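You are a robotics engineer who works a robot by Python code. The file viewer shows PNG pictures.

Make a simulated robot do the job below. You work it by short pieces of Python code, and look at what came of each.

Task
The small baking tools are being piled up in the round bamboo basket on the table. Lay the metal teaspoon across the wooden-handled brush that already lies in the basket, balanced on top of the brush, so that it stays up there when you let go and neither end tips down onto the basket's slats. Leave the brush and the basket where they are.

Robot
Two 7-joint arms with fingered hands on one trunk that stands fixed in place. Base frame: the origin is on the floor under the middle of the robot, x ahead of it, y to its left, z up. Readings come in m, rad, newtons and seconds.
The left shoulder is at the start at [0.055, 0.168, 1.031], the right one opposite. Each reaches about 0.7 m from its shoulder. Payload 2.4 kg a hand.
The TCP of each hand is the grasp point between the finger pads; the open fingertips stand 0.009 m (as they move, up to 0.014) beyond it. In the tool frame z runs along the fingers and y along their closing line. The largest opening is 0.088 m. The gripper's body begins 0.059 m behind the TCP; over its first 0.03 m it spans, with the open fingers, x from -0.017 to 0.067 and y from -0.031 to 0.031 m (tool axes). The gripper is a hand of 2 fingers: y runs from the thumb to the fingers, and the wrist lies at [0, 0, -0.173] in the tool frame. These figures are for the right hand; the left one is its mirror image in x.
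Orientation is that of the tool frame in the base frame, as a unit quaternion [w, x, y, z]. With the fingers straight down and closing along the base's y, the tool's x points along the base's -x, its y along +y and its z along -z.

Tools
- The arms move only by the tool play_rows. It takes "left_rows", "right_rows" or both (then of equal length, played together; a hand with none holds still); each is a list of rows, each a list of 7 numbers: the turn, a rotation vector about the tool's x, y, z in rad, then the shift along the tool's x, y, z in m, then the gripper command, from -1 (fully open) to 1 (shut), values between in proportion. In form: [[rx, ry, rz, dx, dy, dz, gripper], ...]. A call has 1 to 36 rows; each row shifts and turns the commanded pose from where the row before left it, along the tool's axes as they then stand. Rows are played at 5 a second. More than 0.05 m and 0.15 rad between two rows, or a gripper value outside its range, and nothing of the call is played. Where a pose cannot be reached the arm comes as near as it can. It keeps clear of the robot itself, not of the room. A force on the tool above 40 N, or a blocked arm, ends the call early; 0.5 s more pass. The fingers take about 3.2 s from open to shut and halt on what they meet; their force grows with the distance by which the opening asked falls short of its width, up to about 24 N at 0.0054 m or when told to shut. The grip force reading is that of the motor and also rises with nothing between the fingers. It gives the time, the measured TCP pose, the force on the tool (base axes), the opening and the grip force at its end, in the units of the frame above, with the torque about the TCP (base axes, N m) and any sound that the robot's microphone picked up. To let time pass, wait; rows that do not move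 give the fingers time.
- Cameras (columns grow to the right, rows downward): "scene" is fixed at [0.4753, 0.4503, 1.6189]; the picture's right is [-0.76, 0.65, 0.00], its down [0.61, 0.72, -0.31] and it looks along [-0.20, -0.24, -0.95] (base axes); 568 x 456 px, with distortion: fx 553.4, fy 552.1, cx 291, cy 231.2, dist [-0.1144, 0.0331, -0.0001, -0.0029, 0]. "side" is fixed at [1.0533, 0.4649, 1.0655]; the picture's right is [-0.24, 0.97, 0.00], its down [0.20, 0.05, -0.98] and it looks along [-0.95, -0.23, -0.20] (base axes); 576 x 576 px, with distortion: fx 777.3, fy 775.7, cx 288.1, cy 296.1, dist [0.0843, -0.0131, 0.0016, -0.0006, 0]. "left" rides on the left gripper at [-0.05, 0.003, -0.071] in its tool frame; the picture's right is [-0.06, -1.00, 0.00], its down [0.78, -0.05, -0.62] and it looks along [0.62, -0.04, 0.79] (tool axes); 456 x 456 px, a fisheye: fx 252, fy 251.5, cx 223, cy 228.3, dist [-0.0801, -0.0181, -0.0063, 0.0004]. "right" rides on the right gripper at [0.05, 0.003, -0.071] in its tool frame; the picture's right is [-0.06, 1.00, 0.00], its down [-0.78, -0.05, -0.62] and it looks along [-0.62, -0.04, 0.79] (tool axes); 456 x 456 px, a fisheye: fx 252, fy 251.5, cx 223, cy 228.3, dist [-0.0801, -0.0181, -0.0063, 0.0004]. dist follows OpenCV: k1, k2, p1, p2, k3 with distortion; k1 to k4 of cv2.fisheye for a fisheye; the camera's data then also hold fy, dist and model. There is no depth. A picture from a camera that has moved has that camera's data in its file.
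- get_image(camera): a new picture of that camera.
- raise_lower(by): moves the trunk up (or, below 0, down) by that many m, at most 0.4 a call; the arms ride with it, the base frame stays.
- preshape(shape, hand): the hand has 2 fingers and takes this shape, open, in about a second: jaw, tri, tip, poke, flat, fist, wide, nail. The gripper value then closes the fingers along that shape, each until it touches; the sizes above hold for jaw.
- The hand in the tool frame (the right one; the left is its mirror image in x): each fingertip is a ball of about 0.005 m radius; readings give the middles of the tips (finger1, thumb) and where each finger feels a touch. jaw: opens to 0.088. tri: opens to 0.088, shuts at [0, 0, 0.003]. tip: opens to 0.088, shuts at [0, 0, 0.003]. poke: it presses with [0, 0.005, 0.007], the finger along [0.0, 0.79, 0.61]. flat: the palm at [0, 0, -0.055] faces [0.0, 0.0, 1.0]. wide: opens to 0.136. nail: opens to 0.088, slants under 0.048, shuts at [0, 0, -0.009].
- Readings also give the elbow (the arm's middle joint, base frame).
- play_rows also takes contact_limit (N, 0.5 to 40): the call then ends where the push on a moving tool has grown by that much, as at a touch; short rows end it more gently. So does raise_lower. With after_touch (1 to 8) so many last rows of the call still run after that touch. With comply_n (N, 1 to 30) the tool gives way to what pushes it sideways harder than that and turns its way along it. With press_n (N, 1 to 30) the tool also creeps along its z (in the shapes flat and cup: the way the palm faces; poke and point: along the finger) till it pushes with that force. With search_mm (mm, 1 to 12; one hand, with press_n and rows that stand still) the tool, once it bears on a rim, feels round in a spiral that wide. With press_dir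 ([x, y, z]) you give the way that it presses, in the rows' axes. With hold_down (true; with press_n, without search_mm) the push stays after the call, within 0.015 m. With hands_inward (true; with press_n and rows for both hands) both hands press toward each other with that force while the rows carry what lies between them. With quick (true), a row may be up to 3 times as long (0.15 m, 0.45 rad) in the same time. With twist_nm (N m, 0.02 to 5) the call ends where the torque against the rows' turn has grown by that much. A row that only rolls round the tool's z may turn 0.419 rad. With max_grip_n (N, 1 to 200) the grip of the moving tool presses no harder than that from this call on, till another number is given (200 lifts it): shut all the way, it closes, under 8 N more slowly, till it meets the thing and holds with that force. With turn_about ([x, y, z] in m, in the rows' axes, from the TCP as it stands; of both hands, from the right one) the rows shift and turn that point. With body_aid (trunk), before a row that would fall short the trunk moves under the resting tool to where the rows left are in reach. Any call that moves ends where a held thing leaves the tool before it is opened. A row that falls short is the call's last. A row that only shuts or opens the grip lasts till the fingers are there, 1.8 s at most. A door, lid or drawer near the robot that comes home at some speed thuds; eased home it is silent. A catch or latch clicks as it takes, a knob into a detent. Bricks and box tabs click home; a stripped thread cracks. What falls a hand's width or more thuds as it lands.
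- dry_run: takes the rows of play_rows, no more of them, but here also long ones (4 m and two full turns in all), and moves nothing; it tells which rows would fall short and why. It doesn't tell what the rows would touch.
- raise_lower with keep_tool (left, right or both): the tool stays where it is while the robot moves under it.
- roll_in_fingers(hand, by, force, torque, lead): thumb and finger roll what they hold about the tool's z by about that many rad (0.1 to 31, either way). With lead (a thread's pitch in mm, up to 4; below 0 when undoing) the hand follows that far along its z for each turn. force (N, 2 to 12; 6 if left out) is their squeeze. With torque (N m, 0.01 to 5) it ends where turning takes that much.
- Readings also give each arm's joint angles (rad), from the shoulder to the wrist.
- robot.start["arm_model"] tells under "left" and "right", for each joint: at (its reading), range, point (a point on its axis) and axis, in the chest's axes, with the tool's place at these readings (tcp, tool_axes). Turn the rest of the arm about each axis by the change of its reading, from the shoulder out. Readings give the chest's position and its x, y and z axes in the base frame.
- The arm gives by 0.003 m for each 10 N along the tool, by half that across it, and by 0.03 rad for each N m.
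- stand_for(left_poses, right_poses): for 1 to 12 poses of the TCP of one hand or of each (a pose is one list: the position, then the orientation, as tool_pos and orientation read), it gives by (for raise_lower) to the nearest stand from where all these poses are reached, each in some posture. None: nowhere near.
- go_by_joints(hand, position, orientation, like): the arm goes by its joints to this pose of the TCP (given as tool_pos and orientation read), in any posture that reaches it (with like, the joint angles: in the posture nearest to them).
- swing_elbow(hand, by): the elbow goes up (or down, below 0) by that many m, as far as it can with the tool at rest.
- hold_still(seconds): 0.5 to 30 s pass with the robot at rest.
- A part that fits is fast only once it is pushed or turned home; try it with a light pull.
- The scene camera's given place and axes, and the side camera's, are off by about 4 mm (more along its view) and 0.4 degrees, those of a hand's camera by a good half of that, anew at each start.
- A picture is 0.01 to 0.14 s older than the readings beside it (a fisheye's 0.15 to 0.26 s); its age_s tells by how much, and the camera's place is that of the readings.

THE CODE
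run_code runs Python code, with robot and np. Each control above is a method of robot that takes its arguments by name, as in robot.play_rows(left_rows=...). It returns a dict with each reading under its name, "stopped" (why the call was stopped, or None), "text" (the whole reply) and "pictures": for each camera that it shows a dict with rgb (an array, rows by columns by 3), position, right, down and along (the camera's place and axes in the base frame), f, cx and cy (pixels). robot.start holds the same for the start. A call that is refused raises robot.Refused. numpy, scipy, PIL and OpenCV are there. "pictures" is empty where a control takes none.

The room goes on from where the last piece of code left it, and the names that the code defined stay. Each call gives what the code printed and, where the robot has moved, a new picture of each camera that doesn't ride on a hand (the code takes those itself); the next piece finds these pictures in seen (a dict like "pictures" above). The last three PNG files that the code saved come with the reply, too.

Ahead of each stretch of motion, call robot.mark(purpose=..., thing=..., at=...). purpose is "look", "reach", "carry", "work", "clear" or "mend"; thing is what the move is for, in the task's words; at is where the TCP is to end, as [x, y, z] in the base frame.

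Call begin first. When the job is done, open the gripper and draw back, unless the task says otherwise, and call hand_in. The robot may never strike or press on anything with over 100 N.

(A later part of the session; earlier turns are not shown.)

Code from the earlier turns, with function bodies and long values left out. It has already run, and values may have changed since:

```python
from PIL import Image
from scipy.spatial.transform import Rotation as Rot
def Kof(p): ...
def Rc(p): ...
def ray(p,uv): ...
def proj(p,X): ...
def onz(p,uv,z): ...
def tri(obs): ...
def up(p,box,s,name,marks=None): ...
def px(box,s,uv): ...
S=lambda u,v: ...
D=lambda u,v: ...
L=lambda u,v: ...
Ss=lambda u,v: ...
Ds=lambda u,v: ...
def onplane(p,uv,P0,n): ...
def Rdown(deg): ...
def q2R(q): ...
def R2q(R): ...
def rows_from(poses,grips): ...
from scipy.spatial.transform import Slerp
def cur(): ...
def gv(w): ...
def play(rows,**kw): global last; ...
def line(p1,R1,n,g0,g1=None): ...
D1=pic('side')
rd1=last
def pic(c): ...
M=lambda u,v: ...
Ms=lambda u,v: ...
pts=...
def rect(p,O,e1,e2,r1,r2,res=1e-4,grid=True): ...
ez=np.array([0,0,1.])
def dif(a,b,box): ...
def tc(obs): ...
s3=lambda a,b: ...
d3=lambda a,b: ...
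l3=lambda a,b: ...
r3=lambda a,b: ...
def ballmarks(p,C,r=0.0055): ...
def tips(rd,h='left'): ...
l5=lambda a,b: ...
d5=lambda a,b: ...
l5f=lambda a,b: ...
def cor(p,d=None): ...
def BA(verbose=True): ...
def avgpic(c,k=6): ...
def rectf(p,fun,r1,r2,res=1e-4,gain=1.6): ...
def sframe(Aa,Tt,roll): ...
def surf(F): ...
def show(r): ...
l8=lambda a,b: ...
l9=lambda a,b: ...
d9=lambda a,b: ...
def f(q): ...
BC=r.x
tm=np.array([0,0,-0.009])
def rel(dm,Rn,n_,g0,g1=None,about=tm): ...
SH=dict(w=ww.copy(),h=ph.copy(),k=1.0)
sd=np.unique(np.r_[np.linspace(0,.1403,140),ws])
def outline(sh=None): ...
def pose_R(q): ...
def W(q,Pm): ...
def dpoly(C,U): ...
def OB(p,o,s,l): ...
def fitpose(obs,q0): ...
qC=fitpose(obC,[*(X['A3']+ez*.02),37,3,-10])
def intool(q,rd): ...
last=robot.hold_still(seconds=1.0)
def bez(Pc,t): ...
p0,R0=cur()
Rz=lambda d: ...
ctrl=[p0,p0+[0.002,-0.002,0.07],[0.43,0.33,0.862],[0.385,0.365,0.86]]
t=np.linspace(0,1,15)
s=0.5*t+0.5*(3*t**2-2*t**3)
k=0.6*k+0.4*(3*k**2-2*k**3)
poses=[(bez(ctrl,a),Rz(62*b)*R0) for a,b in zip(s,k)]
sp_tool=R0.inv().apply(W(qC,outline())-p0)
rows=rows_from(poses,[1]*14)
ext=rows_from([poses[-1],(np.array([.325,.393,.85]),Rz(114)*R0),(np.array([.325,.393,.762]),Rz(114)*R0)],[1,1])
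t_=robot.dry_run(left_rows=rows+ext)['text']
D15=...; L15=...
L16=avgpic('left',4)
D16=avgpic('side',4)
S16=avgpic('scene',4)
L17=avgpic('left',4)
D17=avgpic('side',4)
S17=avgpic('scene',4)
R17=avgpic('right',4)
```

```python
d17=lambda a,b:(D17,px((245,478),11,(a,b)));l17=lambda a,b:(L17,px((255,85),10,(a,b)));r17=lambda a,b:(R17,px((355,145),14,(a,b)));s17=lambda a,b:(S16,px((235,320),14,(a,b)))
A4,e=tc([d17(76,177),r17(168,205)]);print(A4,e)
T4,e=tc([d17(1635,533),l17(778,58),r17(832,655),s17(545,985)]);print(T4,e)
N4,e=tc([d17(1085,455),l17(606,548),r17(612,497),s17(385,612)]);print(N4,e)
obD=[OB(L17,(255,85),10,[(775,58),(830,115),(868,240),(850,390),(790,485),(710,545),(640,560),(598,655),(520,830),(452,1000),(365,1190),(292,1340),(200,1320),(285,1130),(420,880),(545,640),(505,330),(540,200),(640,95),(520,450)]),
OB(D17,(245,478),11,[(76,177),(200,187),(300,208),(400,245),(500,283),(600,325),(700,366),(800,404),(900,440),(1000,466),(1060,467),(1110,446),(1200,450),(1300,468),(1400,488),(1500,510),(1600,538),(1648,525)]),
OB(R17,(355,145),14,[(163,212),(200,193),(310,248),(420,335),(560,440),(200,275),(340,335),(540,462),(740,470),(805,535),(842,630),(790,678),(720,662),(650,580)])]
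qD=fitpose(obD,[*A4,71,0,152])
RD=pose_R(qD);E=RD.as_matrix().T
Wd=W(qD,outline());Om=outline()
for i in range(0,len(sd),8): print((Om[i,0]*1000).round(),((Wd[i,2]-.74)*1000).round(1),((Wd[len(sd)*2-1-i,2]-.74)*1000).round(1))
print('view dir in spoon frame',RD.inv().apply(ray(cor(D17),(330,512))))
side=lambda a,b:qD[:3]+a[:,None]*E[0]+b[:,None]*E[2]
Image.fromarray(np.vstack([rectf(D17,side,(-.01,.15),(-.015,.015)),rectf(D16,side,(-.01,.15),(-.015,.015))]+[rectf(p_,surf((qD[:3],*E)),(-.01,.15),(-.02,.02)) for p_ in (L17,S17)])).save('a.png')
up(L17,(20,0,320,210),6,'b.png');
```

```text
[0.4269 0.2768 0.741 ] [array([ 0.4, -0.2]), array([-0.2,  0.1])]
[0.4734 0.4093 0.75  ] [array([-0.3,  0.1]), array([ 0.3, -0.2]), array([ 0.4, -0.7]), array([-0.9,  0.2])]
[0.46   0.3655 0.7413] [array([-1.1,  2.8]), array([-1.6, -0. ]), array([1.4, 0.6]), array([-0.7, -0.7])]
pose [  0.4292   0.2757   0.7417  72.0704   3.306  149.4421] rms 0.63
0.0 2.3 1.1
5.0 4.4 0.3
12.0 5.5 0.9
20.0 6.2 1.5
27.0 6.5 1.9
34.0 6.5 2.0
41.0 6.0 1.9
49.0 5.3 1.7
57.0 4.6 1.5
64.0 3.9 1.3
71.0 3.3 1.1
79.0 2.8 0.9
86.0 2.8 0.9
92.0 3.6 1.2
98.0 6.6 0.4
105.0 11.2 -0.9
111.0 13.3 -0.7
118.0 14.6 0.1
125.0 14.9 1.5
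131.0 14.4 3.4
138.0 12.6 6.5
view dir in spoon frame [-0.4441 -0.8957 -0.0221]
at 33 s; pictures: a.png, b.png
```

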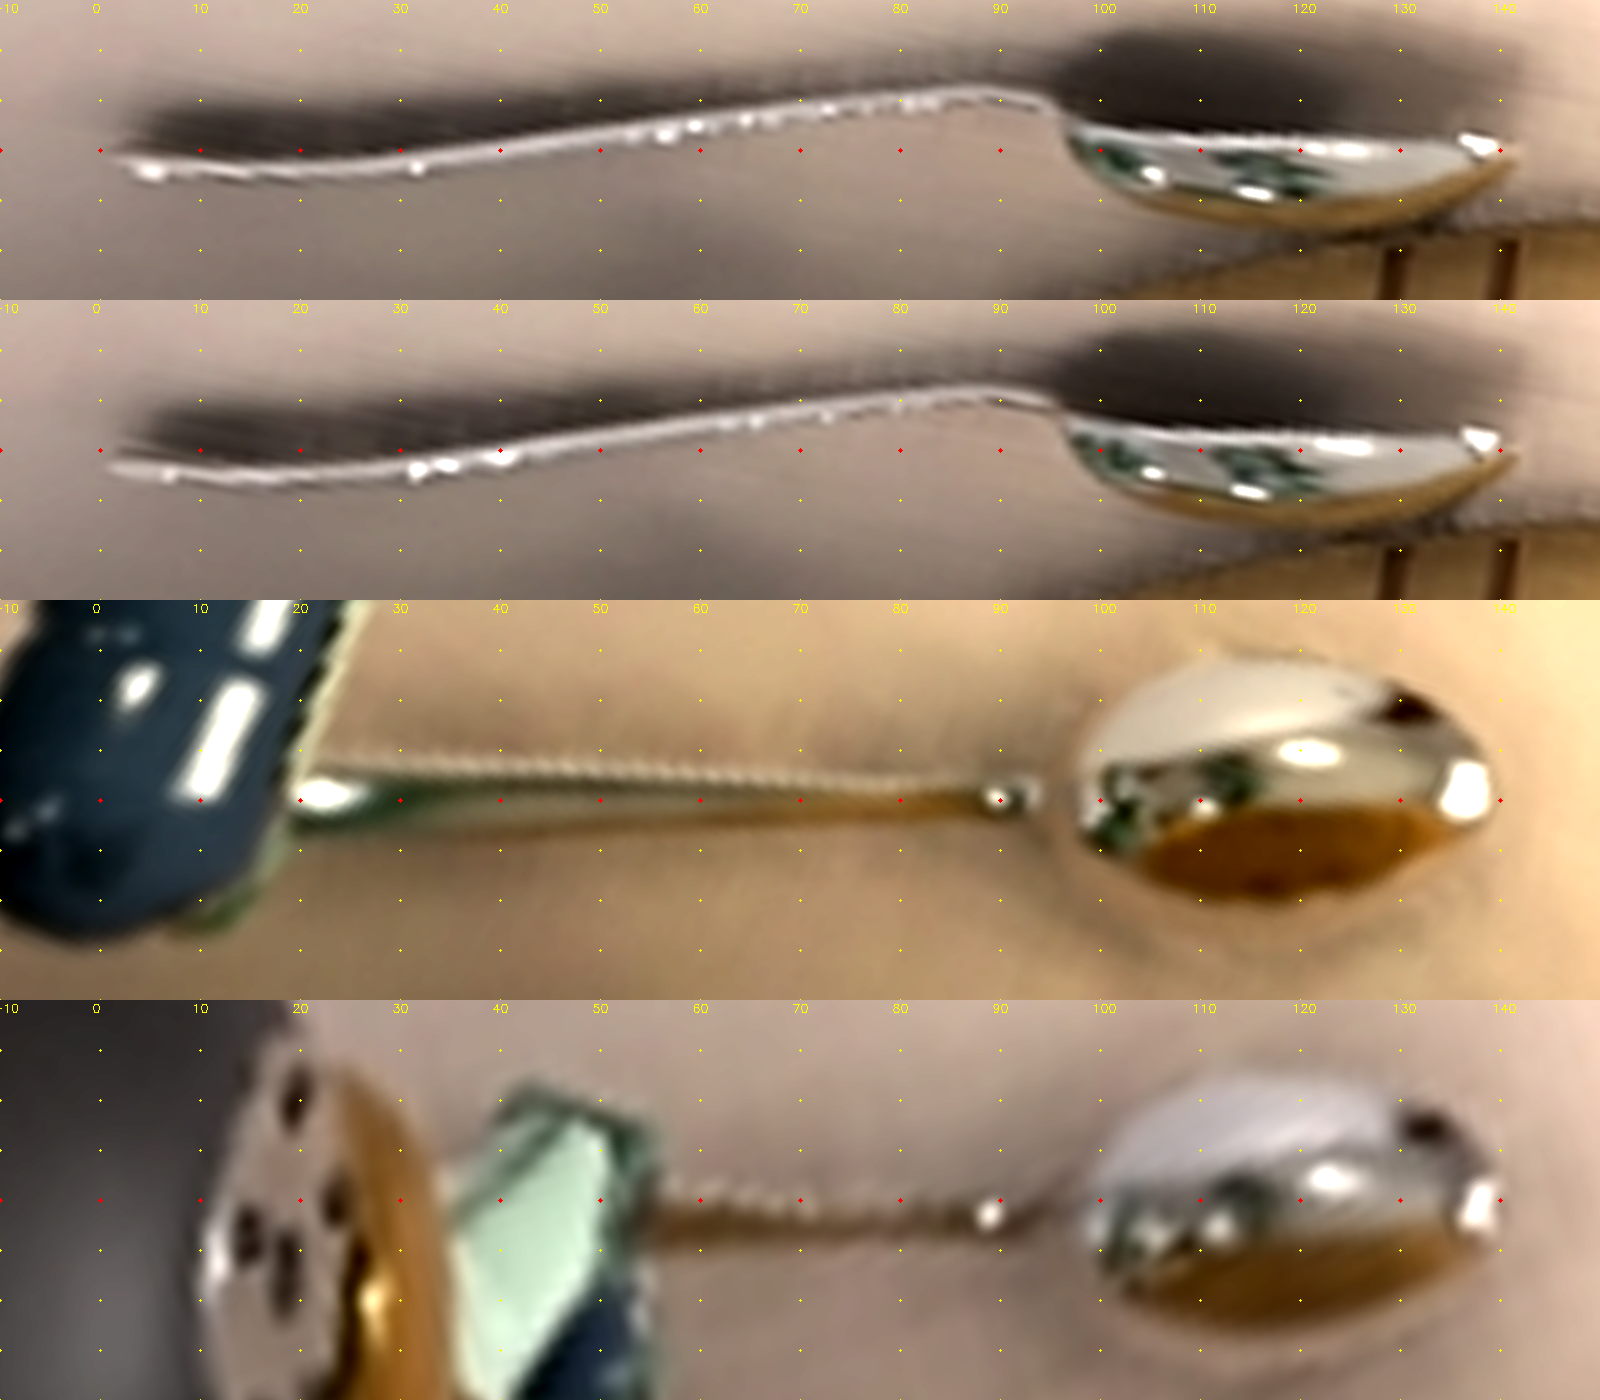

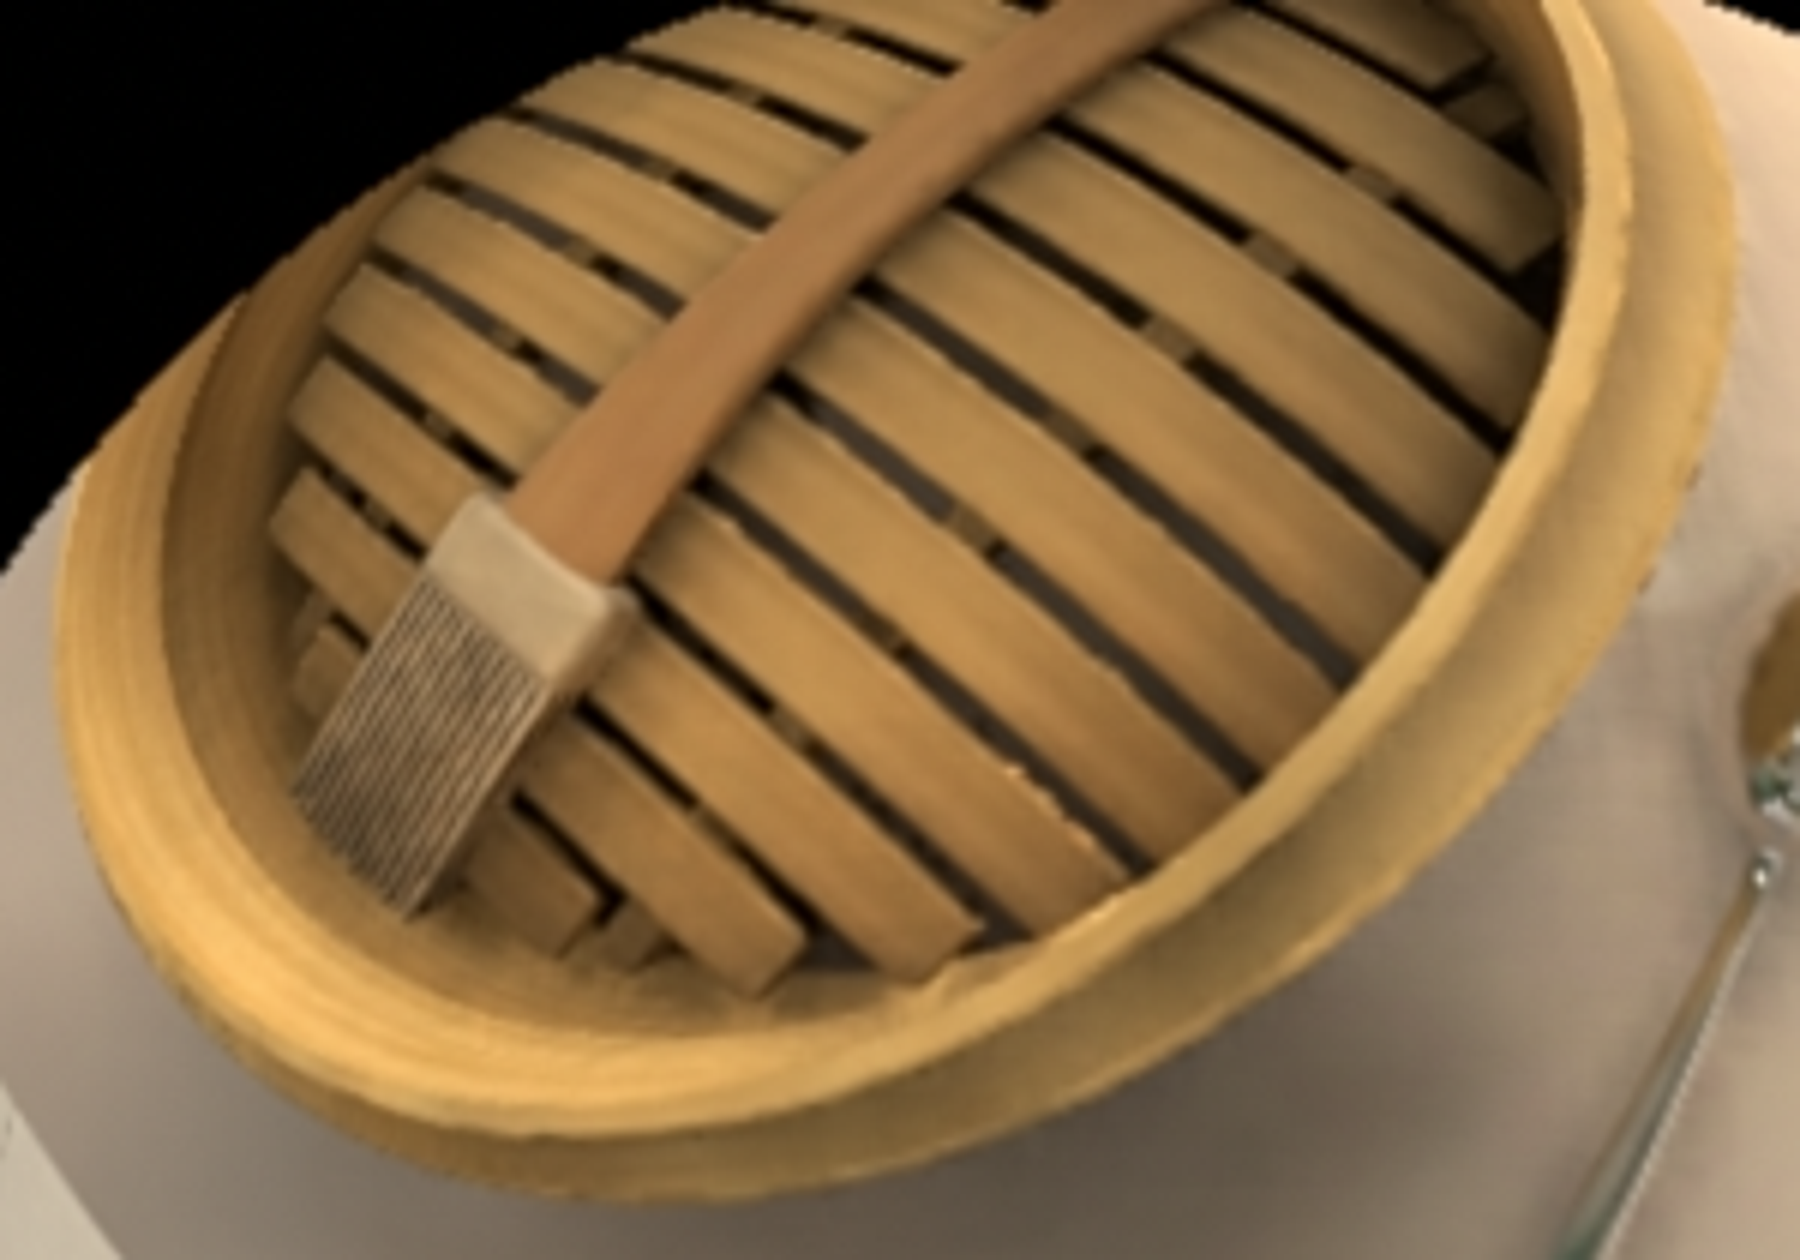

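```python
ps=np.array([0,10,18,30,40,50,60,70,80,87,92,95,98,103,110,120,130,140.5])/1000
ph=np.array([-.7,-1.9,-2.1,-1.6,-.3,1.3,2.6,3.9,5.1,5.7,5.0,4.0,2.5,1.3,.8,.5,.2,-.3])/1000
SH['h']=ph.copy()
l17b=lambda a,b:(L17,px((20,0),6,(a,b)))
for k,v in dict(fer_R=(473,491),fer_L=(618,588),bri_R=(292,800),bri_L=(402,921),slat2R=(305,464),slat3R=(328,354),slat4R=(364,262),slat2L=(809,936),slat1L=(600,901),slat11L=(1434,88)).items(): pts[k].append(l17b(*v))
BA()
qD=fitpose(obD,qD)
Wd=W(qD,outline());Om=outline()
for i in range(0,len(sd),8): print((Om[i,0]*1000).round(),((Wd[i,2]-.74)*1000).round(1),((Wd[len(sd)*2-1-i,2]-.74)*1000).round(1))
HB=np.array([[x,y,z,r] for x in (-.005,.005) for y,z,r in ((.0365,-.0315,.0065),(.025,-.0126,.0058),(.03,-.05,.007),(-.038,-.0315,.0075),(-.026,-.0126,.006),(-.03,-.05,.007))]
 +[[x,y,z,0] for x in (-.017,.017) for y in (-.031,.031) for z in (-.059,-.09)]+[[x,y,z,0] for x in (-.067,-.04) for y in (-.012,.018) for z in (-.062,-.09)])
def clr_out(p_,R_):
    Q=p_+R_.apply(HB[:,:3]);rr=np.linalg.norm(Q[:,:2]-BC[:2],axis=1)
    d=np.minimum(np.hypot(np.maximum(rr-.113,0),np.maximum(Q[:,2]-.806,0)),np.hypot(np.maximum(rr-.102,0),np.maximum(Q[:,2]-.814,0)))-HB[:,3]
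    return d.min().round(4),HB[d.argmin()]
yw=qD[3];u4=np.array([np.cos(np.radians(yw)),np.sin(np.radians(yw)),0]);n4=np.cross(ez,u4);B4=np.stack([u4,n4,ez])
Gc=W(qD,[.051,0,.0014]);print(Gc)
Rg=Rot.from_rotvec(u4*np.radians(-14))*Rdown(180+yw)
for dz in (0.004,0.015,0.024): print(dz,clr_out(Gc+ez*dz-Rg.apply(tm),Rg))
```

```text
scene [-0.0006  0.0023  0.0002  0.      0.0005  0.0053]
side [-0.0077  0.0025  0.0029 -0.0034  0.0009 -0.0066]
left [ 0.0019 -0.0002  0.0005 -0.0004  0.0003  0.0004]
right [-0.0016 -0.0002  0.001  -0.0004  0.0017  0.0004]
dd [-0.0012  0.0008  0.0017  0.0001  0.0002 -0.    ]
dd [ 0.0031 -0.0007  0.0009 -0.0003 -0.0006  0.0002]
dd [-0.0027  0.0031 -0.0013  0.0018  0.0013  0.0004]
dd [ 0.0012 -0.0002 -0.0021 -0.0004 -0.0002  0.    ]
dd [ 0.0018 -0.0015 -0.0014 -0.0012 -0.0013 -0.0003]
dd [-0.0008 -0.0009  0.0015  0.0002  0.0003 -0.0001]
dd [ 0.0004 -0.      0.0004  0.0001 -0.0001 -0.0001]
fer_R [0.2892 0.4257 0.7687] [(-0.4, -0.2), (-0.2, -0.1), (1.0, 0.4), (0.3, 0.3), (-0.0, 0.6), (0.2, -0.0)]
fer_L [0.3139 0.4026 0.7679] [(0.3, 0.4), (-0.3, 0.1), (-0.4, -1.1), (-0.2, 2.0)]
bri_R [0.2487 0.386  0.7687] [(-0.4, -0.3), (-0.6, 0.2), (-0.5, -1.1)]
bri_L [0.2735 0.362  0.7688] [(0.6, -0.5), (-0.3, -0.5), (0.8, -0.3)]
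hole [0.4005 0.5113 0.7707] [(0.1, 0.0), (-0.2, -0.3), (0.2, 0.3)]
slat2R [0.2392 0.4472 0.7574] [(0.2, 0.1), (0.0, -0.5), (0.1, -0.1), (-0.3, -0.0), (-0.1, 0.6)]
slat3R [0.2405 0.4713 0.7575] [(0.2, 0.1), (0.1, -0.2), (0.1, -0.1), (0.1, -0.4), (-0.3, 0.2)]
slat4R [0.2455 0.4913 0.7576] [(0.3, 0.0), (-0.2, -0.1), (0.1, -0.1), (0.5, -0.1), (0.1, 0.3)]
slat11R [0.3639 0.5298 0.7575] [(0.2, -0.1), (-0.1, 0.1), (0.3, -0.3)]
slat10R [0.3398 0.546  0.7575] [(-0.7, -0.0), (-0.4, 0.5)]
slat11L [0.4182 0.4759 0.7575] [(-0.4, -0.1), (0.1, -0.1), (0.2, -0.0), (-0.2, -0.6)]
slat2L [0.3352 0.3521 0.7575] [(-0.1, 0.4), (0.2, 0.3), (-0.0, 0.0)]
slat1L [0.3023 0.3599 0.7575] [(-0.3, -0.2), (0.5, 0.2), (0.0, 0.1), (0.1, -0.6)]
hend [0.4309 0.207  0.7426] [(0.1, 0.5), (-0.0, -0.1), (-0.2, -0.3), (0.7, 0.7), (-0.1, 0.1)]
neck [0.4997 0.2731 0.7527] [(0.1, 0.5), (-0.4, -0.1), (-0.3, 0.1)]
btip [0.5318 0.3031 0.7471] [(-0.1, -0.1), (-0.1, -0.0)]
corner [0.4225 0.004  0.7469] [(0.5, -0.4), (0.9, -1.7), (-0.1, -0.2)]
m1 [0.4342 0.3971 0.8025] [(-0.1, 0.0), (-0.1, 0.1)]
m2 [0.4344 0.3971 0.7875] [(-0.2, 0.2), (-0.1, -0.2), (-0.0, 0.2), (0.3, 0.1), (-0.0, -0.3)]
m3 [0.4388 0.4079 0.8025] [(0.0, -0.0), (0.0, -0.0)]
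m4 [0.4386 0.4081 0.7873] [(0.0, 0.4), (-0.1, -0.1), (-0.3, 0.4), (0.1, -0.4), (-0.1, -0.2)]
m5 [0.4348 0.3969 0.7577] [(0.5, -0.7), (-0.1, 0.0), (-0.3, 0.4), (-0.2, 0.1)]
m6 [0.4343 0.3971 0.7421] [(-0.1, 0.2), (0.1, -0.0), (0.3, 0.2), (-0.1, -0.4)]
m7 [0.4392 0.408  0.7576] [(0.4, -0.5), (-0.0, 0.0), (-0.3, 0.6), (-0.2, -0.1)]
m8 [0.4387 0.4081 0.7422] [(0.1, 0.3), (0.0, 0.2), (-0.1, 0.0), (-0.1, -0.3)]
A2 [0.3965 0.2947 0.743 ] [(1.0, 0.2), (-0.2, 0.4), (-0.2, -0.0), (0.0, 0.2), (0.4, 0.3)]
N2 [0.4743 0.3506 0.753 ] [(0.7, 0.2), (0.8, 0.2), (0.3, -0.8), (-0.4, 0.5), (0.1, 1.0)]
T2 [0.5092 0.3779 0.7502] [(0.3, -0.1), (-1.6, 0.3), (1.3, 0.2), (-0.4, -0.3)]
A3 [0.3984 0.2962 0.7439] [(-0.4, -0.2), (0.2, 0.2), (-0.2, 0.1)]
N3 [0.4751 0.3505 0.7534] [(-0.0, -2.5), (0.1, 1.7), (0.3, 0.0)]
slat z 0.757509511830178 [(0.1, -1.3), (-0.1, 0.4), (1.0, -0.3), (0.5, 0.3), (-0.1, 0.7), (-0.2, 1.1), (1.4, 1.3), (1.0, 2.2), (-1.0, -1.3), (-1.2, -0.2), (-0.2, -0.2), (-0.7, -0.8)]
pose [  0.4291   0.2766   0.7411  72.0765   3.2901 150.834 ] rms 0.45
0.0 2.3 1.2
5.0 4.7 0.8
12.0 5.8 1.3
20.0 6.4 1.8
27.0 6.5 2.0
34.0 6.2 2.0
41.0 5.5 1.6
49.0 4.6 1.2
57.0 4.0 1.0
64.0 3.4 0.9
71.0 2.8 0.7
79.0 2.2 0.4
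86.0 2.0 0.2
92.0 3.2 0.9
98.0 7.5 1.6
105.0 12.0 0.4
111.0 13.6 0.1
118.0 14.4 0.5
125.0 14.4 1.6
131.0 13.8 3.2
138.0 12.1 6.3
[0.4455 0.3249 0.7428]
0.004 (np.float64(0.0027), array([-0.067,  0.018, -0.062,  0.   ]))
0.015 (np.float64(0.0027), array([-0.067,  0.018, -0.062,  0.   ]))
0.024 (np.float64(0.0083), array([-0.017,  0.031, -0.059,  0.   ]))
at 33 s; pictures: none, as the robot has not moved
```

```python
p,R=cur()
up(D17,(260,230,410,385),8,'a.png',proj(cor(D17),p+R.apply(np.vstack([HB[:,:3],[[-.05,.003,-.071]]]))))
up(S17,(235,285,315,360),14,'b.png',proj(cor(S17),p+R.apply(np.vstack([HB[:,:3],[[-.05,.003,-.071]]]))))
p_,R_=np.array(rd1['left_tool_pos']),q2R(rd1['left_orientation'])
up(D1,(245,150,365,310),8,'c.png',proj(cor(D1),p_+R_.apply(np.vstack([HB[:,:3],[[-.05,.003,-.071]]]))));
```

```text
at 33 s; pictures: a.png, b.png, c.png
```

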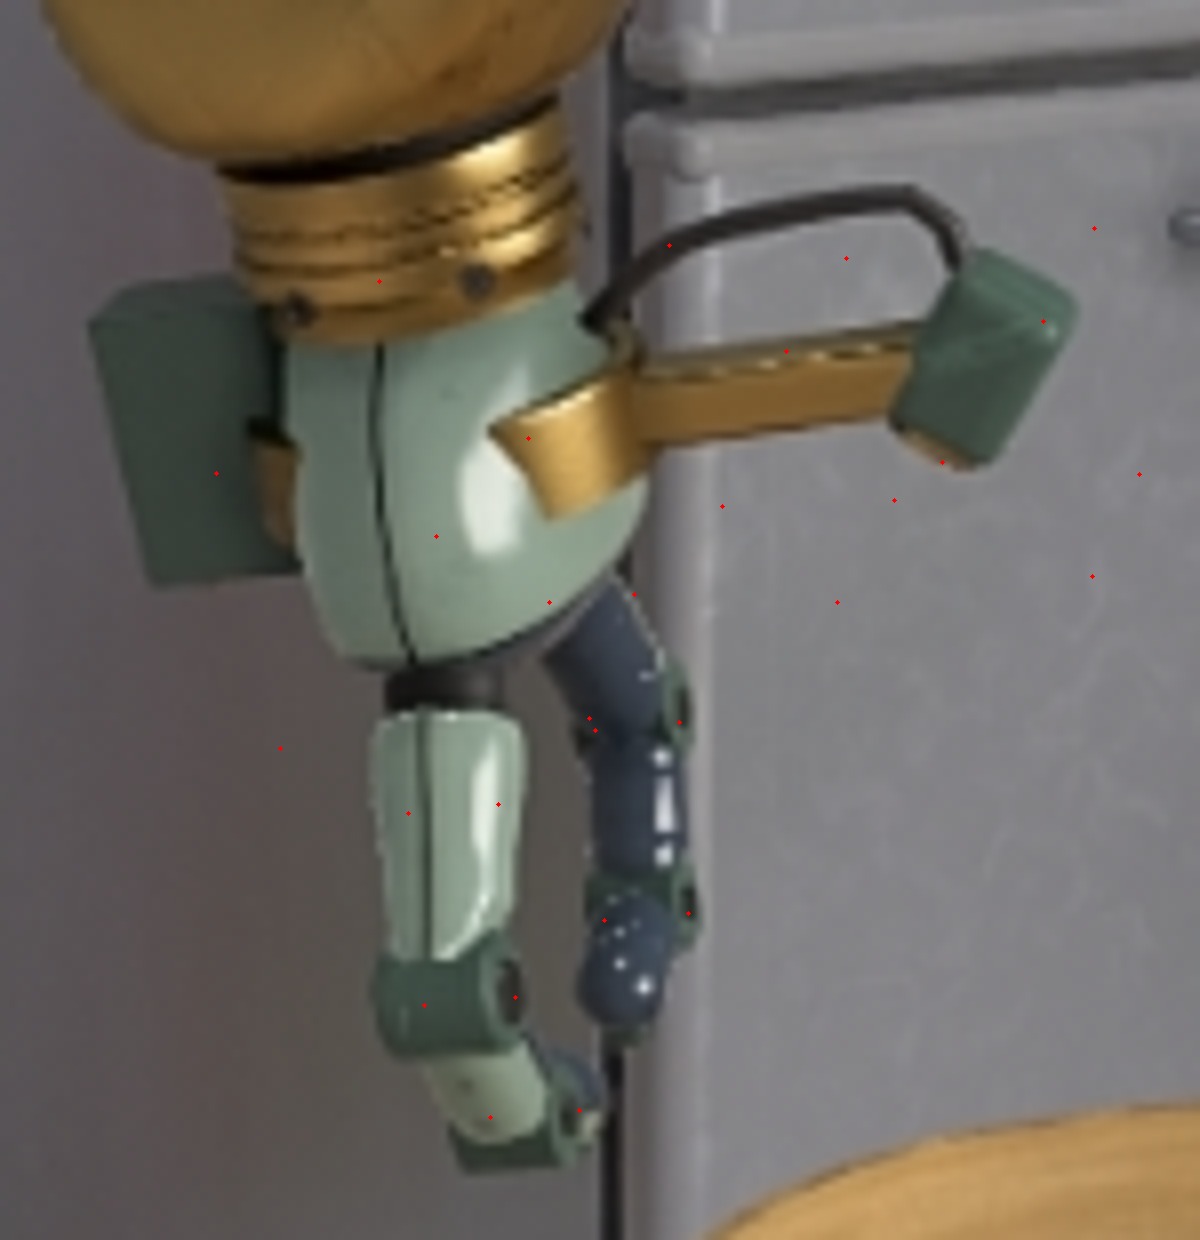

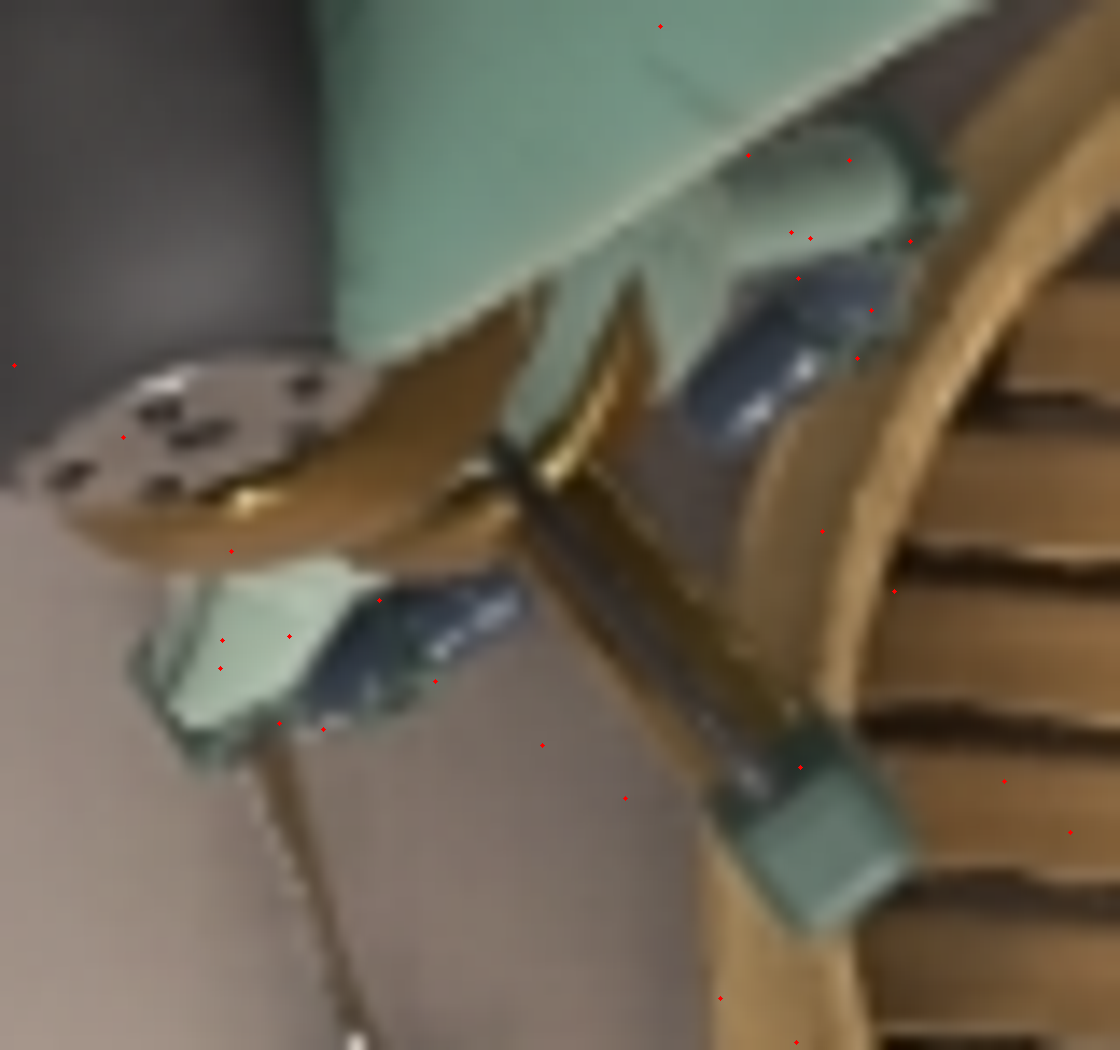

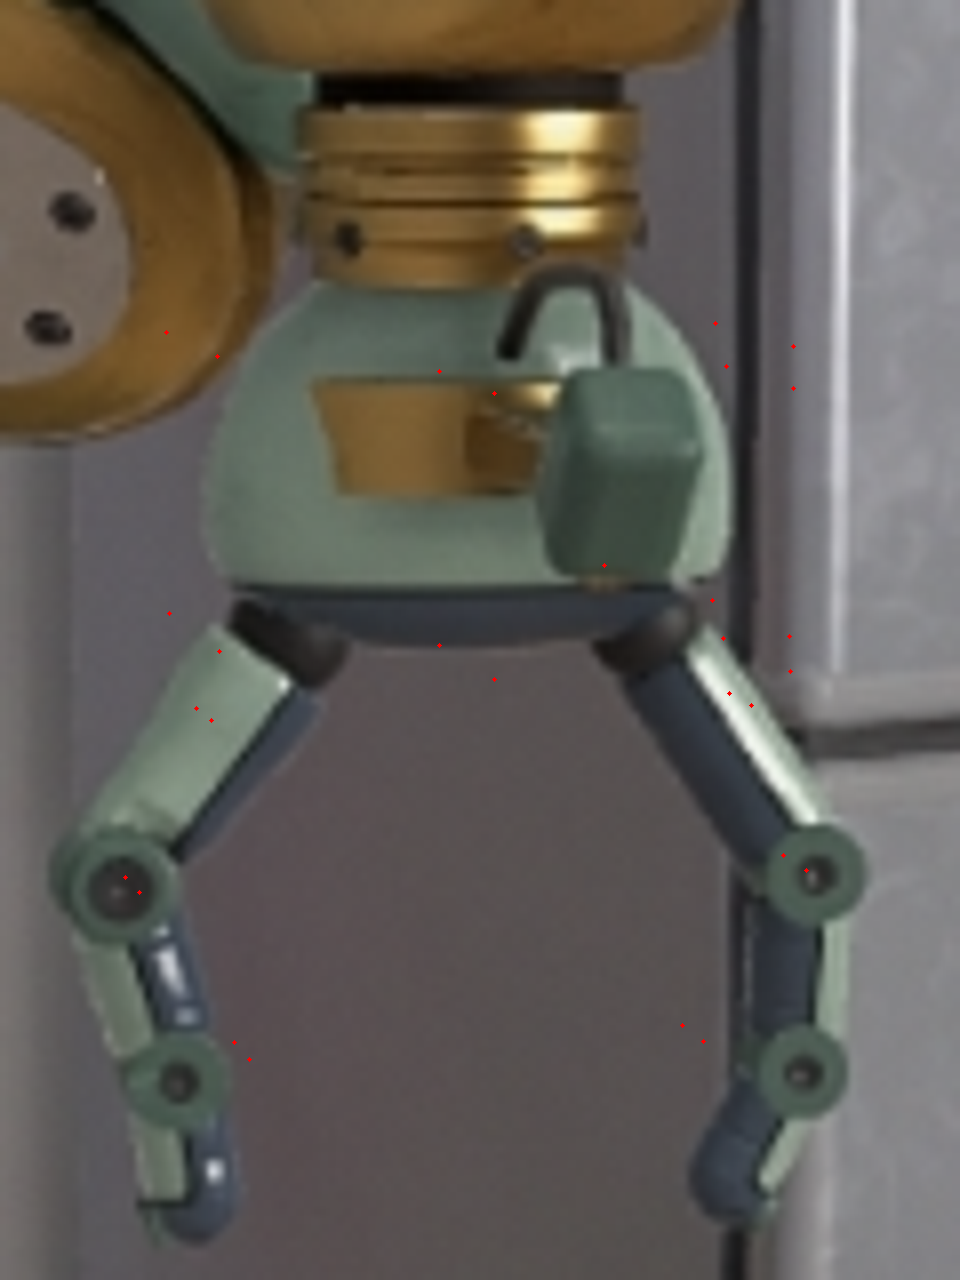

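```python
HB=np.array([[x,y,z,r] for x in (-.004,.004) for y,z,r in ((.0378,-.0315,.0065),(.0264,-.0126,.0058),(.029,-.05,.007),(-.039,-.0315,.0075),(-.028,-.0126,.006),(-.029,-.05,.007))]
 +[[.018*np.cos(t),.031*np.sin(t),z,0] for t in np.linspace(0,2*np.pi,16,endpoint=False) for z in (-.062,-.075)]+[[x,y,z,0] for x,z in ((-.056,-.067),(-.044,-.075),(-.068,-.083)) for y in (-.005,.011)])
Rg=Rot.from_rotvec(u4*np.radians(-14))*Rdown(180+yw)
Mh=np.array([Gc[0],Gc[1],0.7555])+n4*(0.001-0.0012)
p0,R0=cur();p1=Mh-Rg.apply(tm)
ctrl=[p0,[0.44,0.325,0.855],p1+[0.004,-0.002,0.05],p1]
t=np.linspace(0,1,11);s=0.4*t+0.6*(3*t**2-2*t**3);sl=Slerp([0,1],Rot.concatenate([R0,Rg]))
poses=[(bez(ctrl,a),sl(min(a,1))) for a in s]
print([clr_out(*x)[0].item() for x in poses])
g=gv(0.0135)
rows=rows_from(poses,[g]*10)+[[0,0,0,0,0,0,g]]*2
t_=robot.dry_run(left_rows=rows)['text'];print(t_)
if 'every row is in reach' in t_ and min(clr_out(*x)[0] for x in poses)>0.007:
    robot.mark(purpose='mend',thing='metal teaspoon',at=[float(p1[0]),float(p1[1]),0.74])
    play(rows);rd18=last
    L18=pic('left');D18=pic('side');R18=pic('right')
    up(L18,(60,0,396,340),4,'a.png',proj(cor(L18),np.vstack([tips(rd18),W(qD,outline()[::3])])));up(D18,(245,440,405,543),10,'b.png',proj(cor(D18),tips(rd18)));up(R18,(355,135,440,215),14,'c.png',proj(cor(R18),tips(rd18)));
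    print((tips(rd18)-Gc)@B4.T)
```

```text
[0.0551, 0.0547, 0.0521, 0.0474, 0.0409, 0.0308, 0.024, 0.0139, 0.0121, 0.0105, 0.0091]
every row is in reach
left fingertips at the last pose, as now bent (base frame): [[0.433, 0.329, 0.752], [0.46, 0.32, 0.759]]
time_s: 35.6
left_tool_pos: [0.4469, 0.3238, 0.7479]
left_orientation: [0.07, -0.584, 0.803, -0.099]
left_contact_force: [0.6, 0.0, -0.5]
left_mean force: [0.26, -0.13, -0.06]
left_torque: [-0.01, 0.03, -0.01]
left_gripper_width: 0.0132
left_grip_force: 0.0
left_fingertips: [[0.0007, 0.0114, -0.0085], [0.0008, -0.0119, -0.0087]]
left_joint angles: [-1.005, 2.187, 0.469, 1.585, -1.285, 0.602, 0.079]
left joints allow a turn about the tool's z of: [3.142, -3.491]
[[-0.0006  0.0114  0.0106]
 [-0.0006 -0.0111  0.0164]]
at 36 s; pictures: scene, side, a.png, b.png, c.png
```

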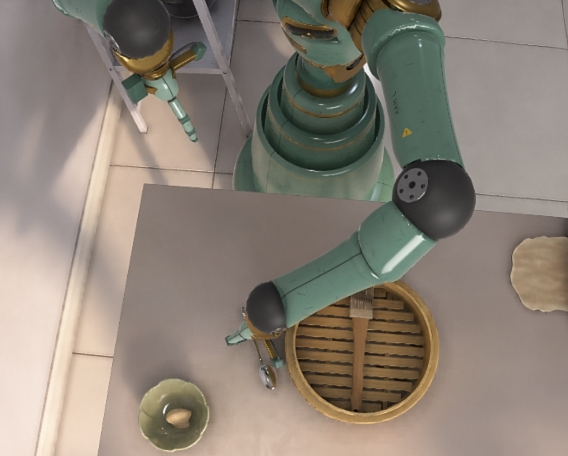

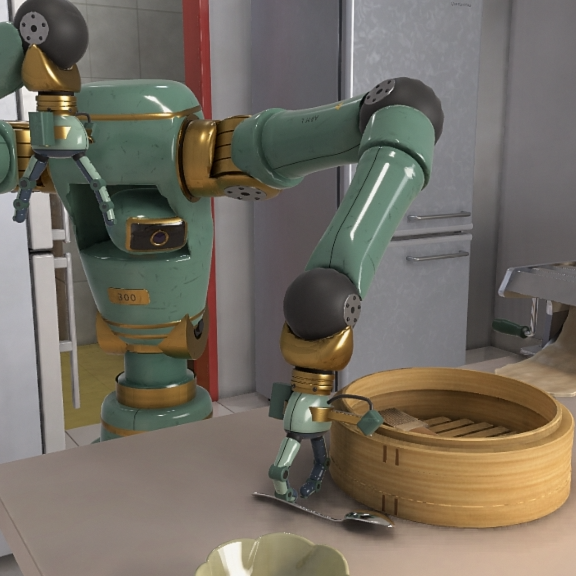

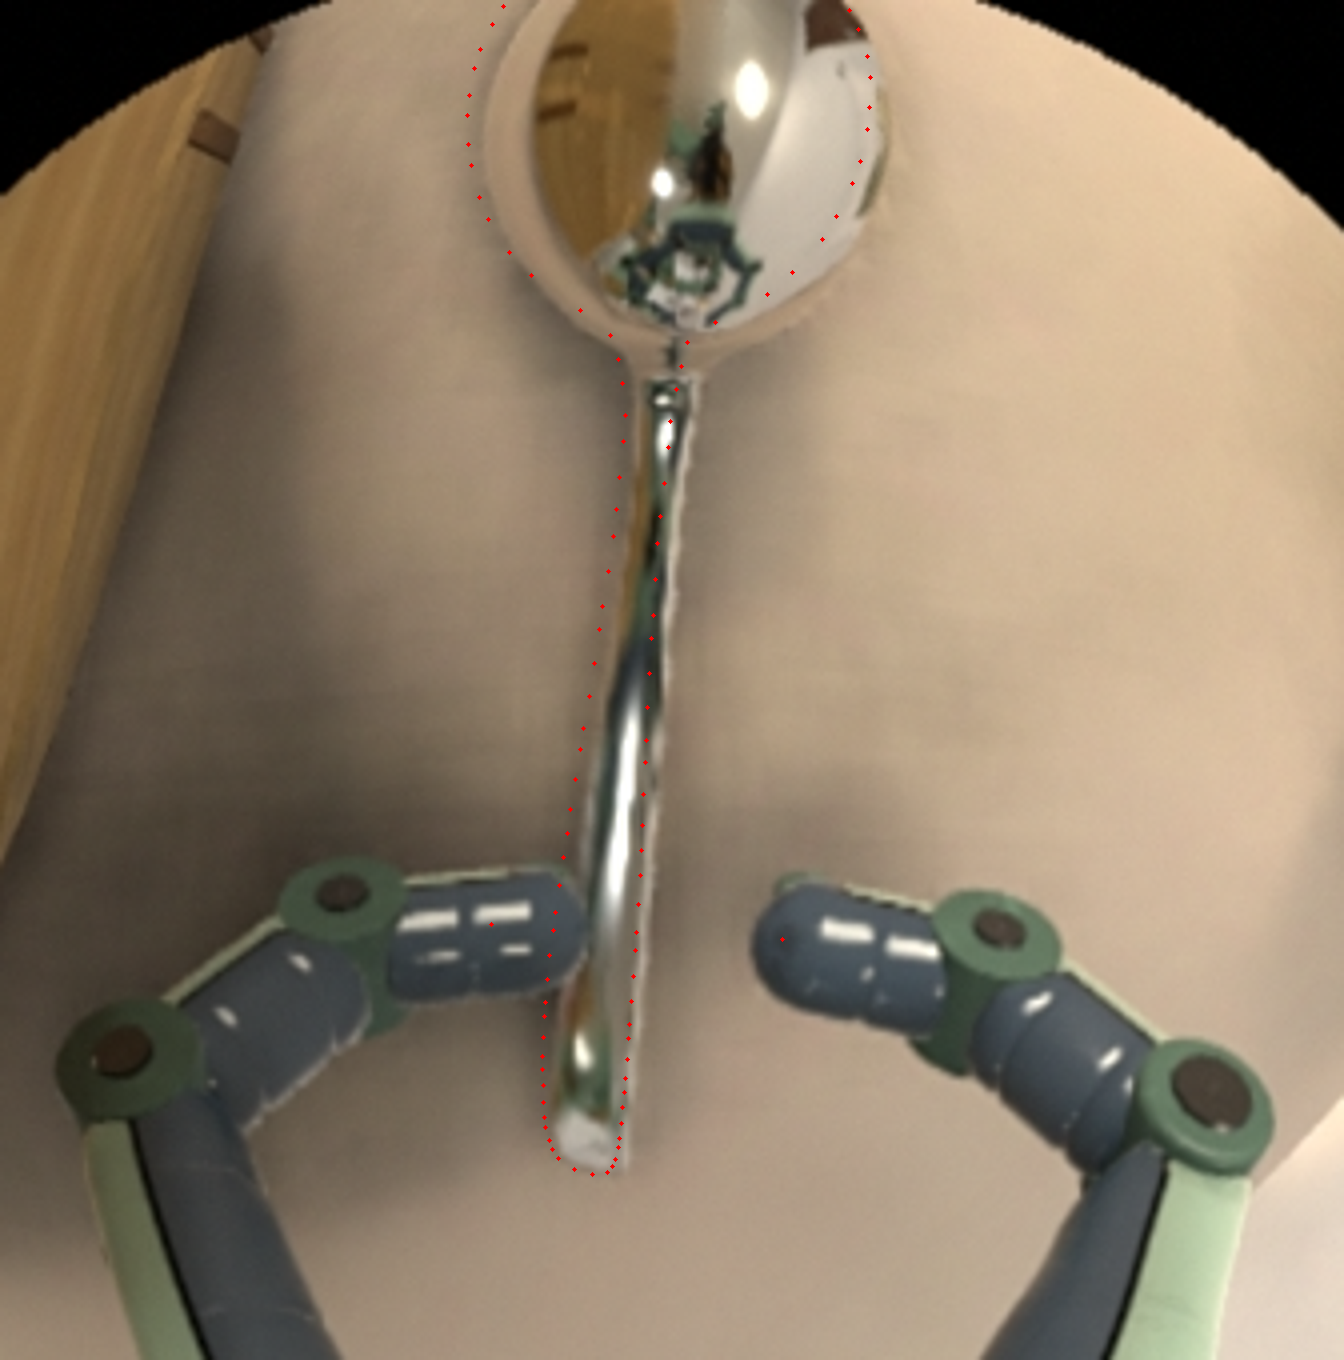

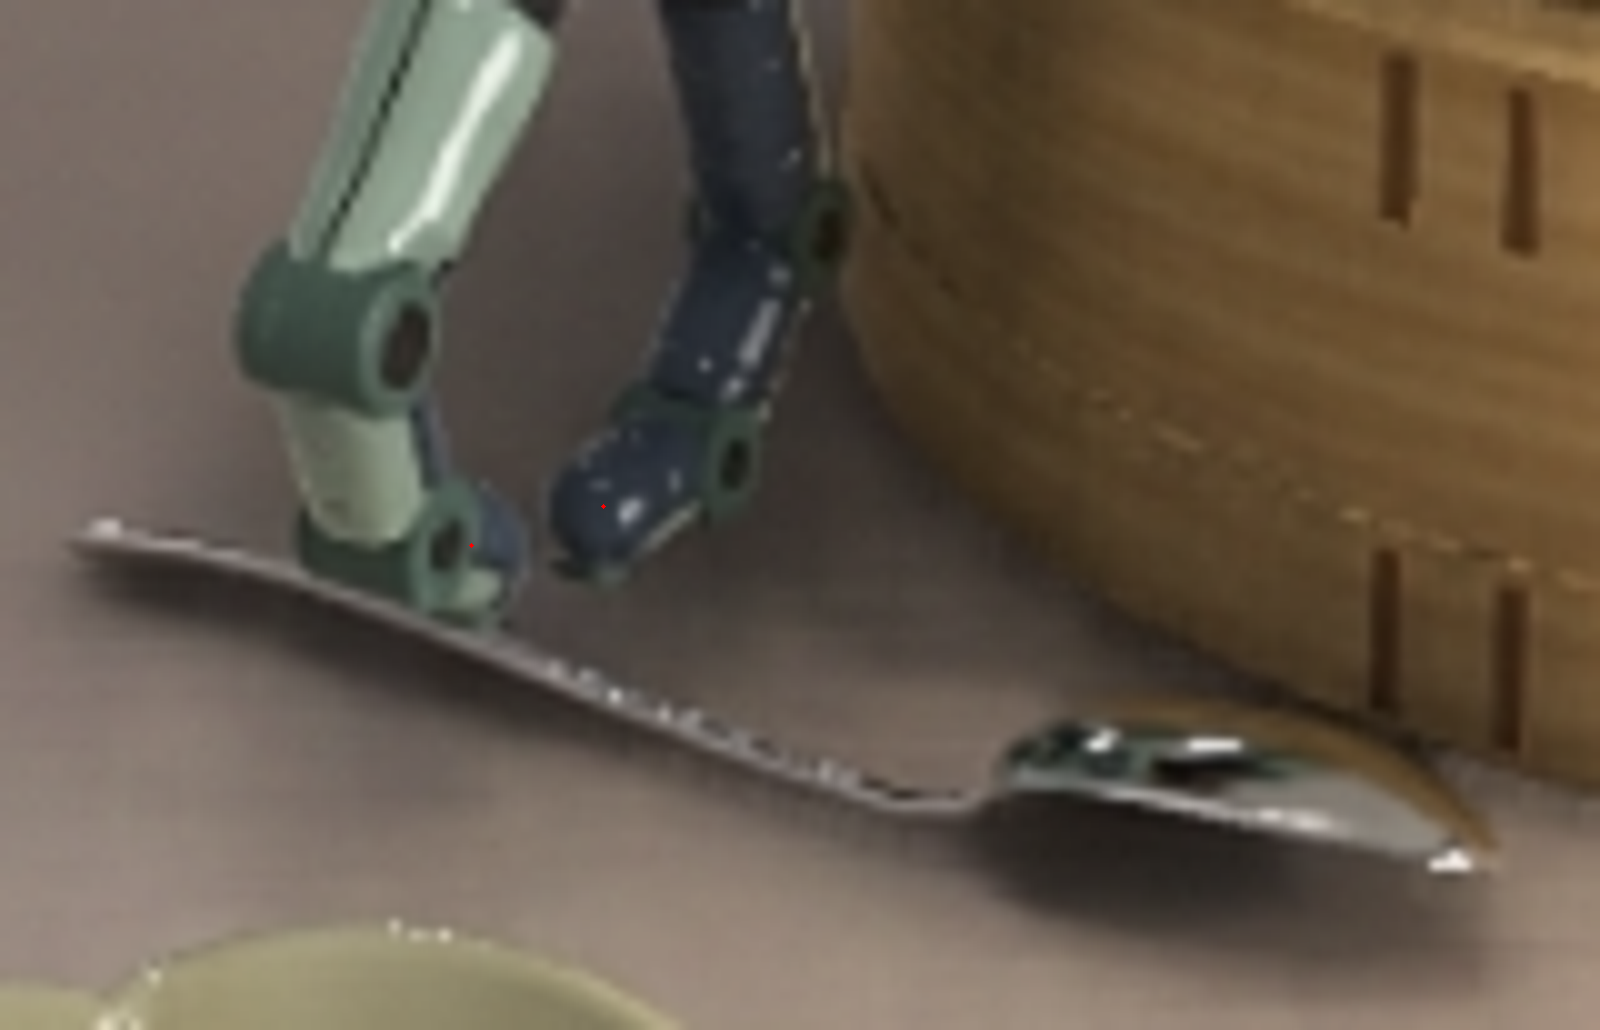

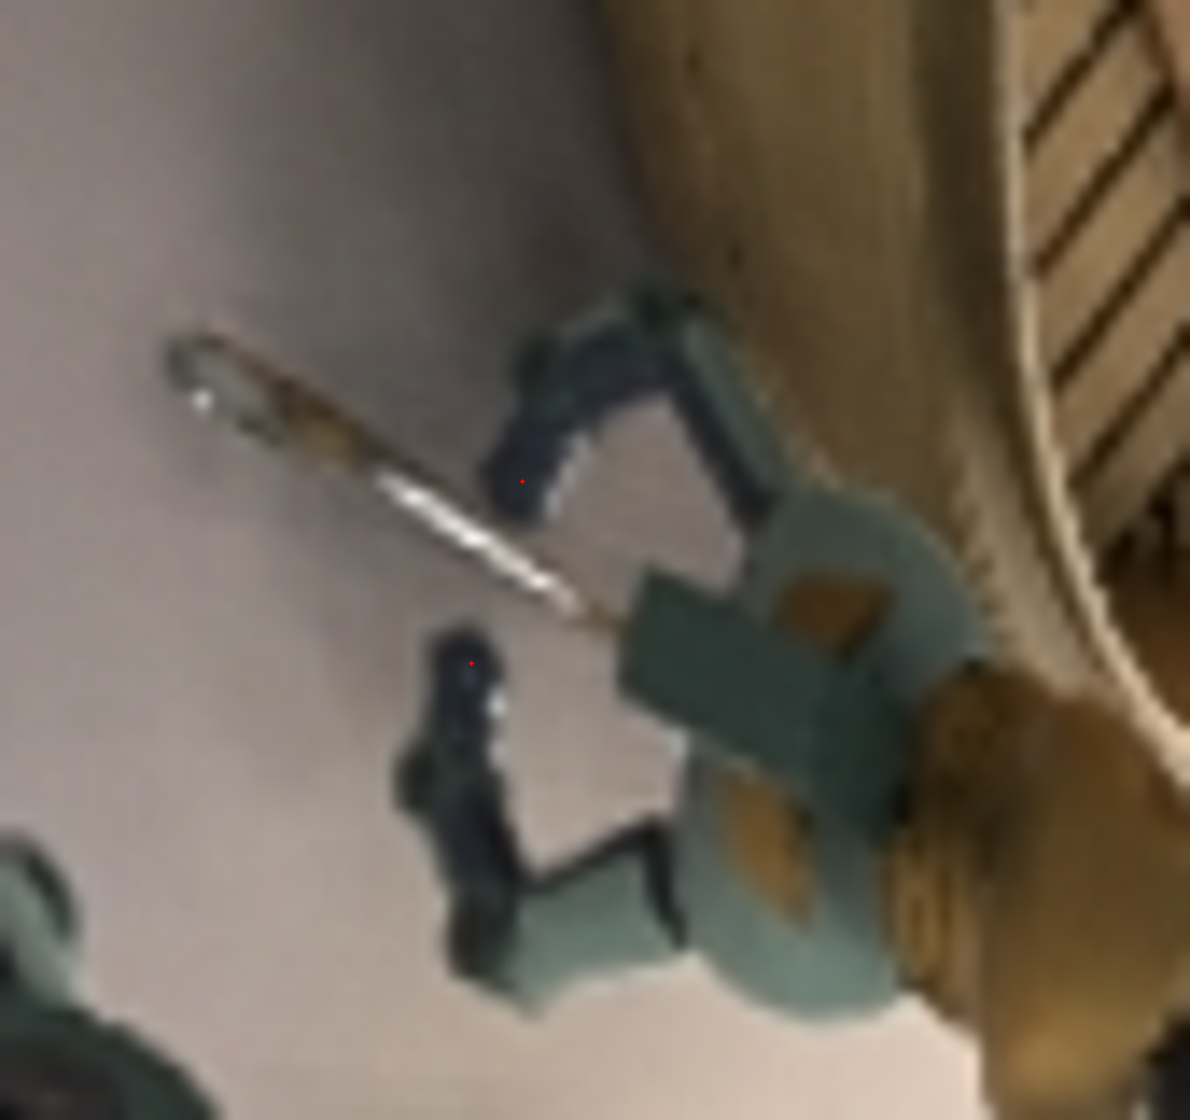

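```python
p0,R0=cur();dn=R0.inv().apply(-ez);lat=R0.inv().apply(n4)
play([[0,0,0,*(dn*0.003+lat*0.0003).tolist(),g],[0,0,0,*(dn*0.0025).tolist(),g]])
play([[0,0,0,0,0,0,g]]*4,press_n=3.5,press_dir=dn.tolist());rd19=last
L19=pic('left');D19=pic('side');R19=pic('right')
up(L19,(60,0,396,340),4,'a.png');up(D19,(245,440,405,543),10,'b.png',proj(cor(D19),tips(rd19)));up(R19,(355,135,440,215),14,'c.png',proj(cor(R19),tips(rd19)));
print((tips(rd19)-Gc)@B4.T)
```

```text
time_s: 36.3
left_tool_pos: [0.4481, 0.3238, 0.7417]
left_orientation: [0.07, -0.583, 0.803, -0.098]
left_contact_force: [0.0, -0.3, -0.1]
left_torque: [0.03, 0.0, 0.01]
left_gripper_width: 0.0132
left_grip_force: 0.1
left_fingertips: [[0.0007, 0.0114, -0.0085], [0.0008, -0.0119, -0.0087]]
left_joint angles: [-1.026, 2.194, 0.469, 1.576, -1.285, 0.585, 0.079]
left joints allow a turn about the tool's z of: [3.142, -3.665]
time_s: 37.3
left_tool_pos: [0.4467, 0.3232, 0.738]
left_orientation: [0.069, -0.583, 0.804, -0.097]
left_contact_force: [-0.4, 0.7, 2.9]
left_mean force: [-0.05, 0.28, 1.38]
left_torque: [0.01, 0.1, 0.01]
left_gripper_width: 0.0134
left_grip_force: 0.1
left_fingertips: [[-0.0006, 0.0114, -0.0096], [0.0008, -0.0119, -0.0087]]
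left_touch: [[-0.0006, 0.0266, -0.0073], -]
left_joint angles: [-1.037, 2.197, 0.471, 1.569, -1.281, 0.581, 0.077]
left joints allow a turn about the tool's z of: [3.142, -3.665]
[[-0.0012  0.0117  0.0018]
 [-0.0013 -0.0112  0.0064]]
at 37 s; pictures: scene, side, a.png, b.png, c.png
```

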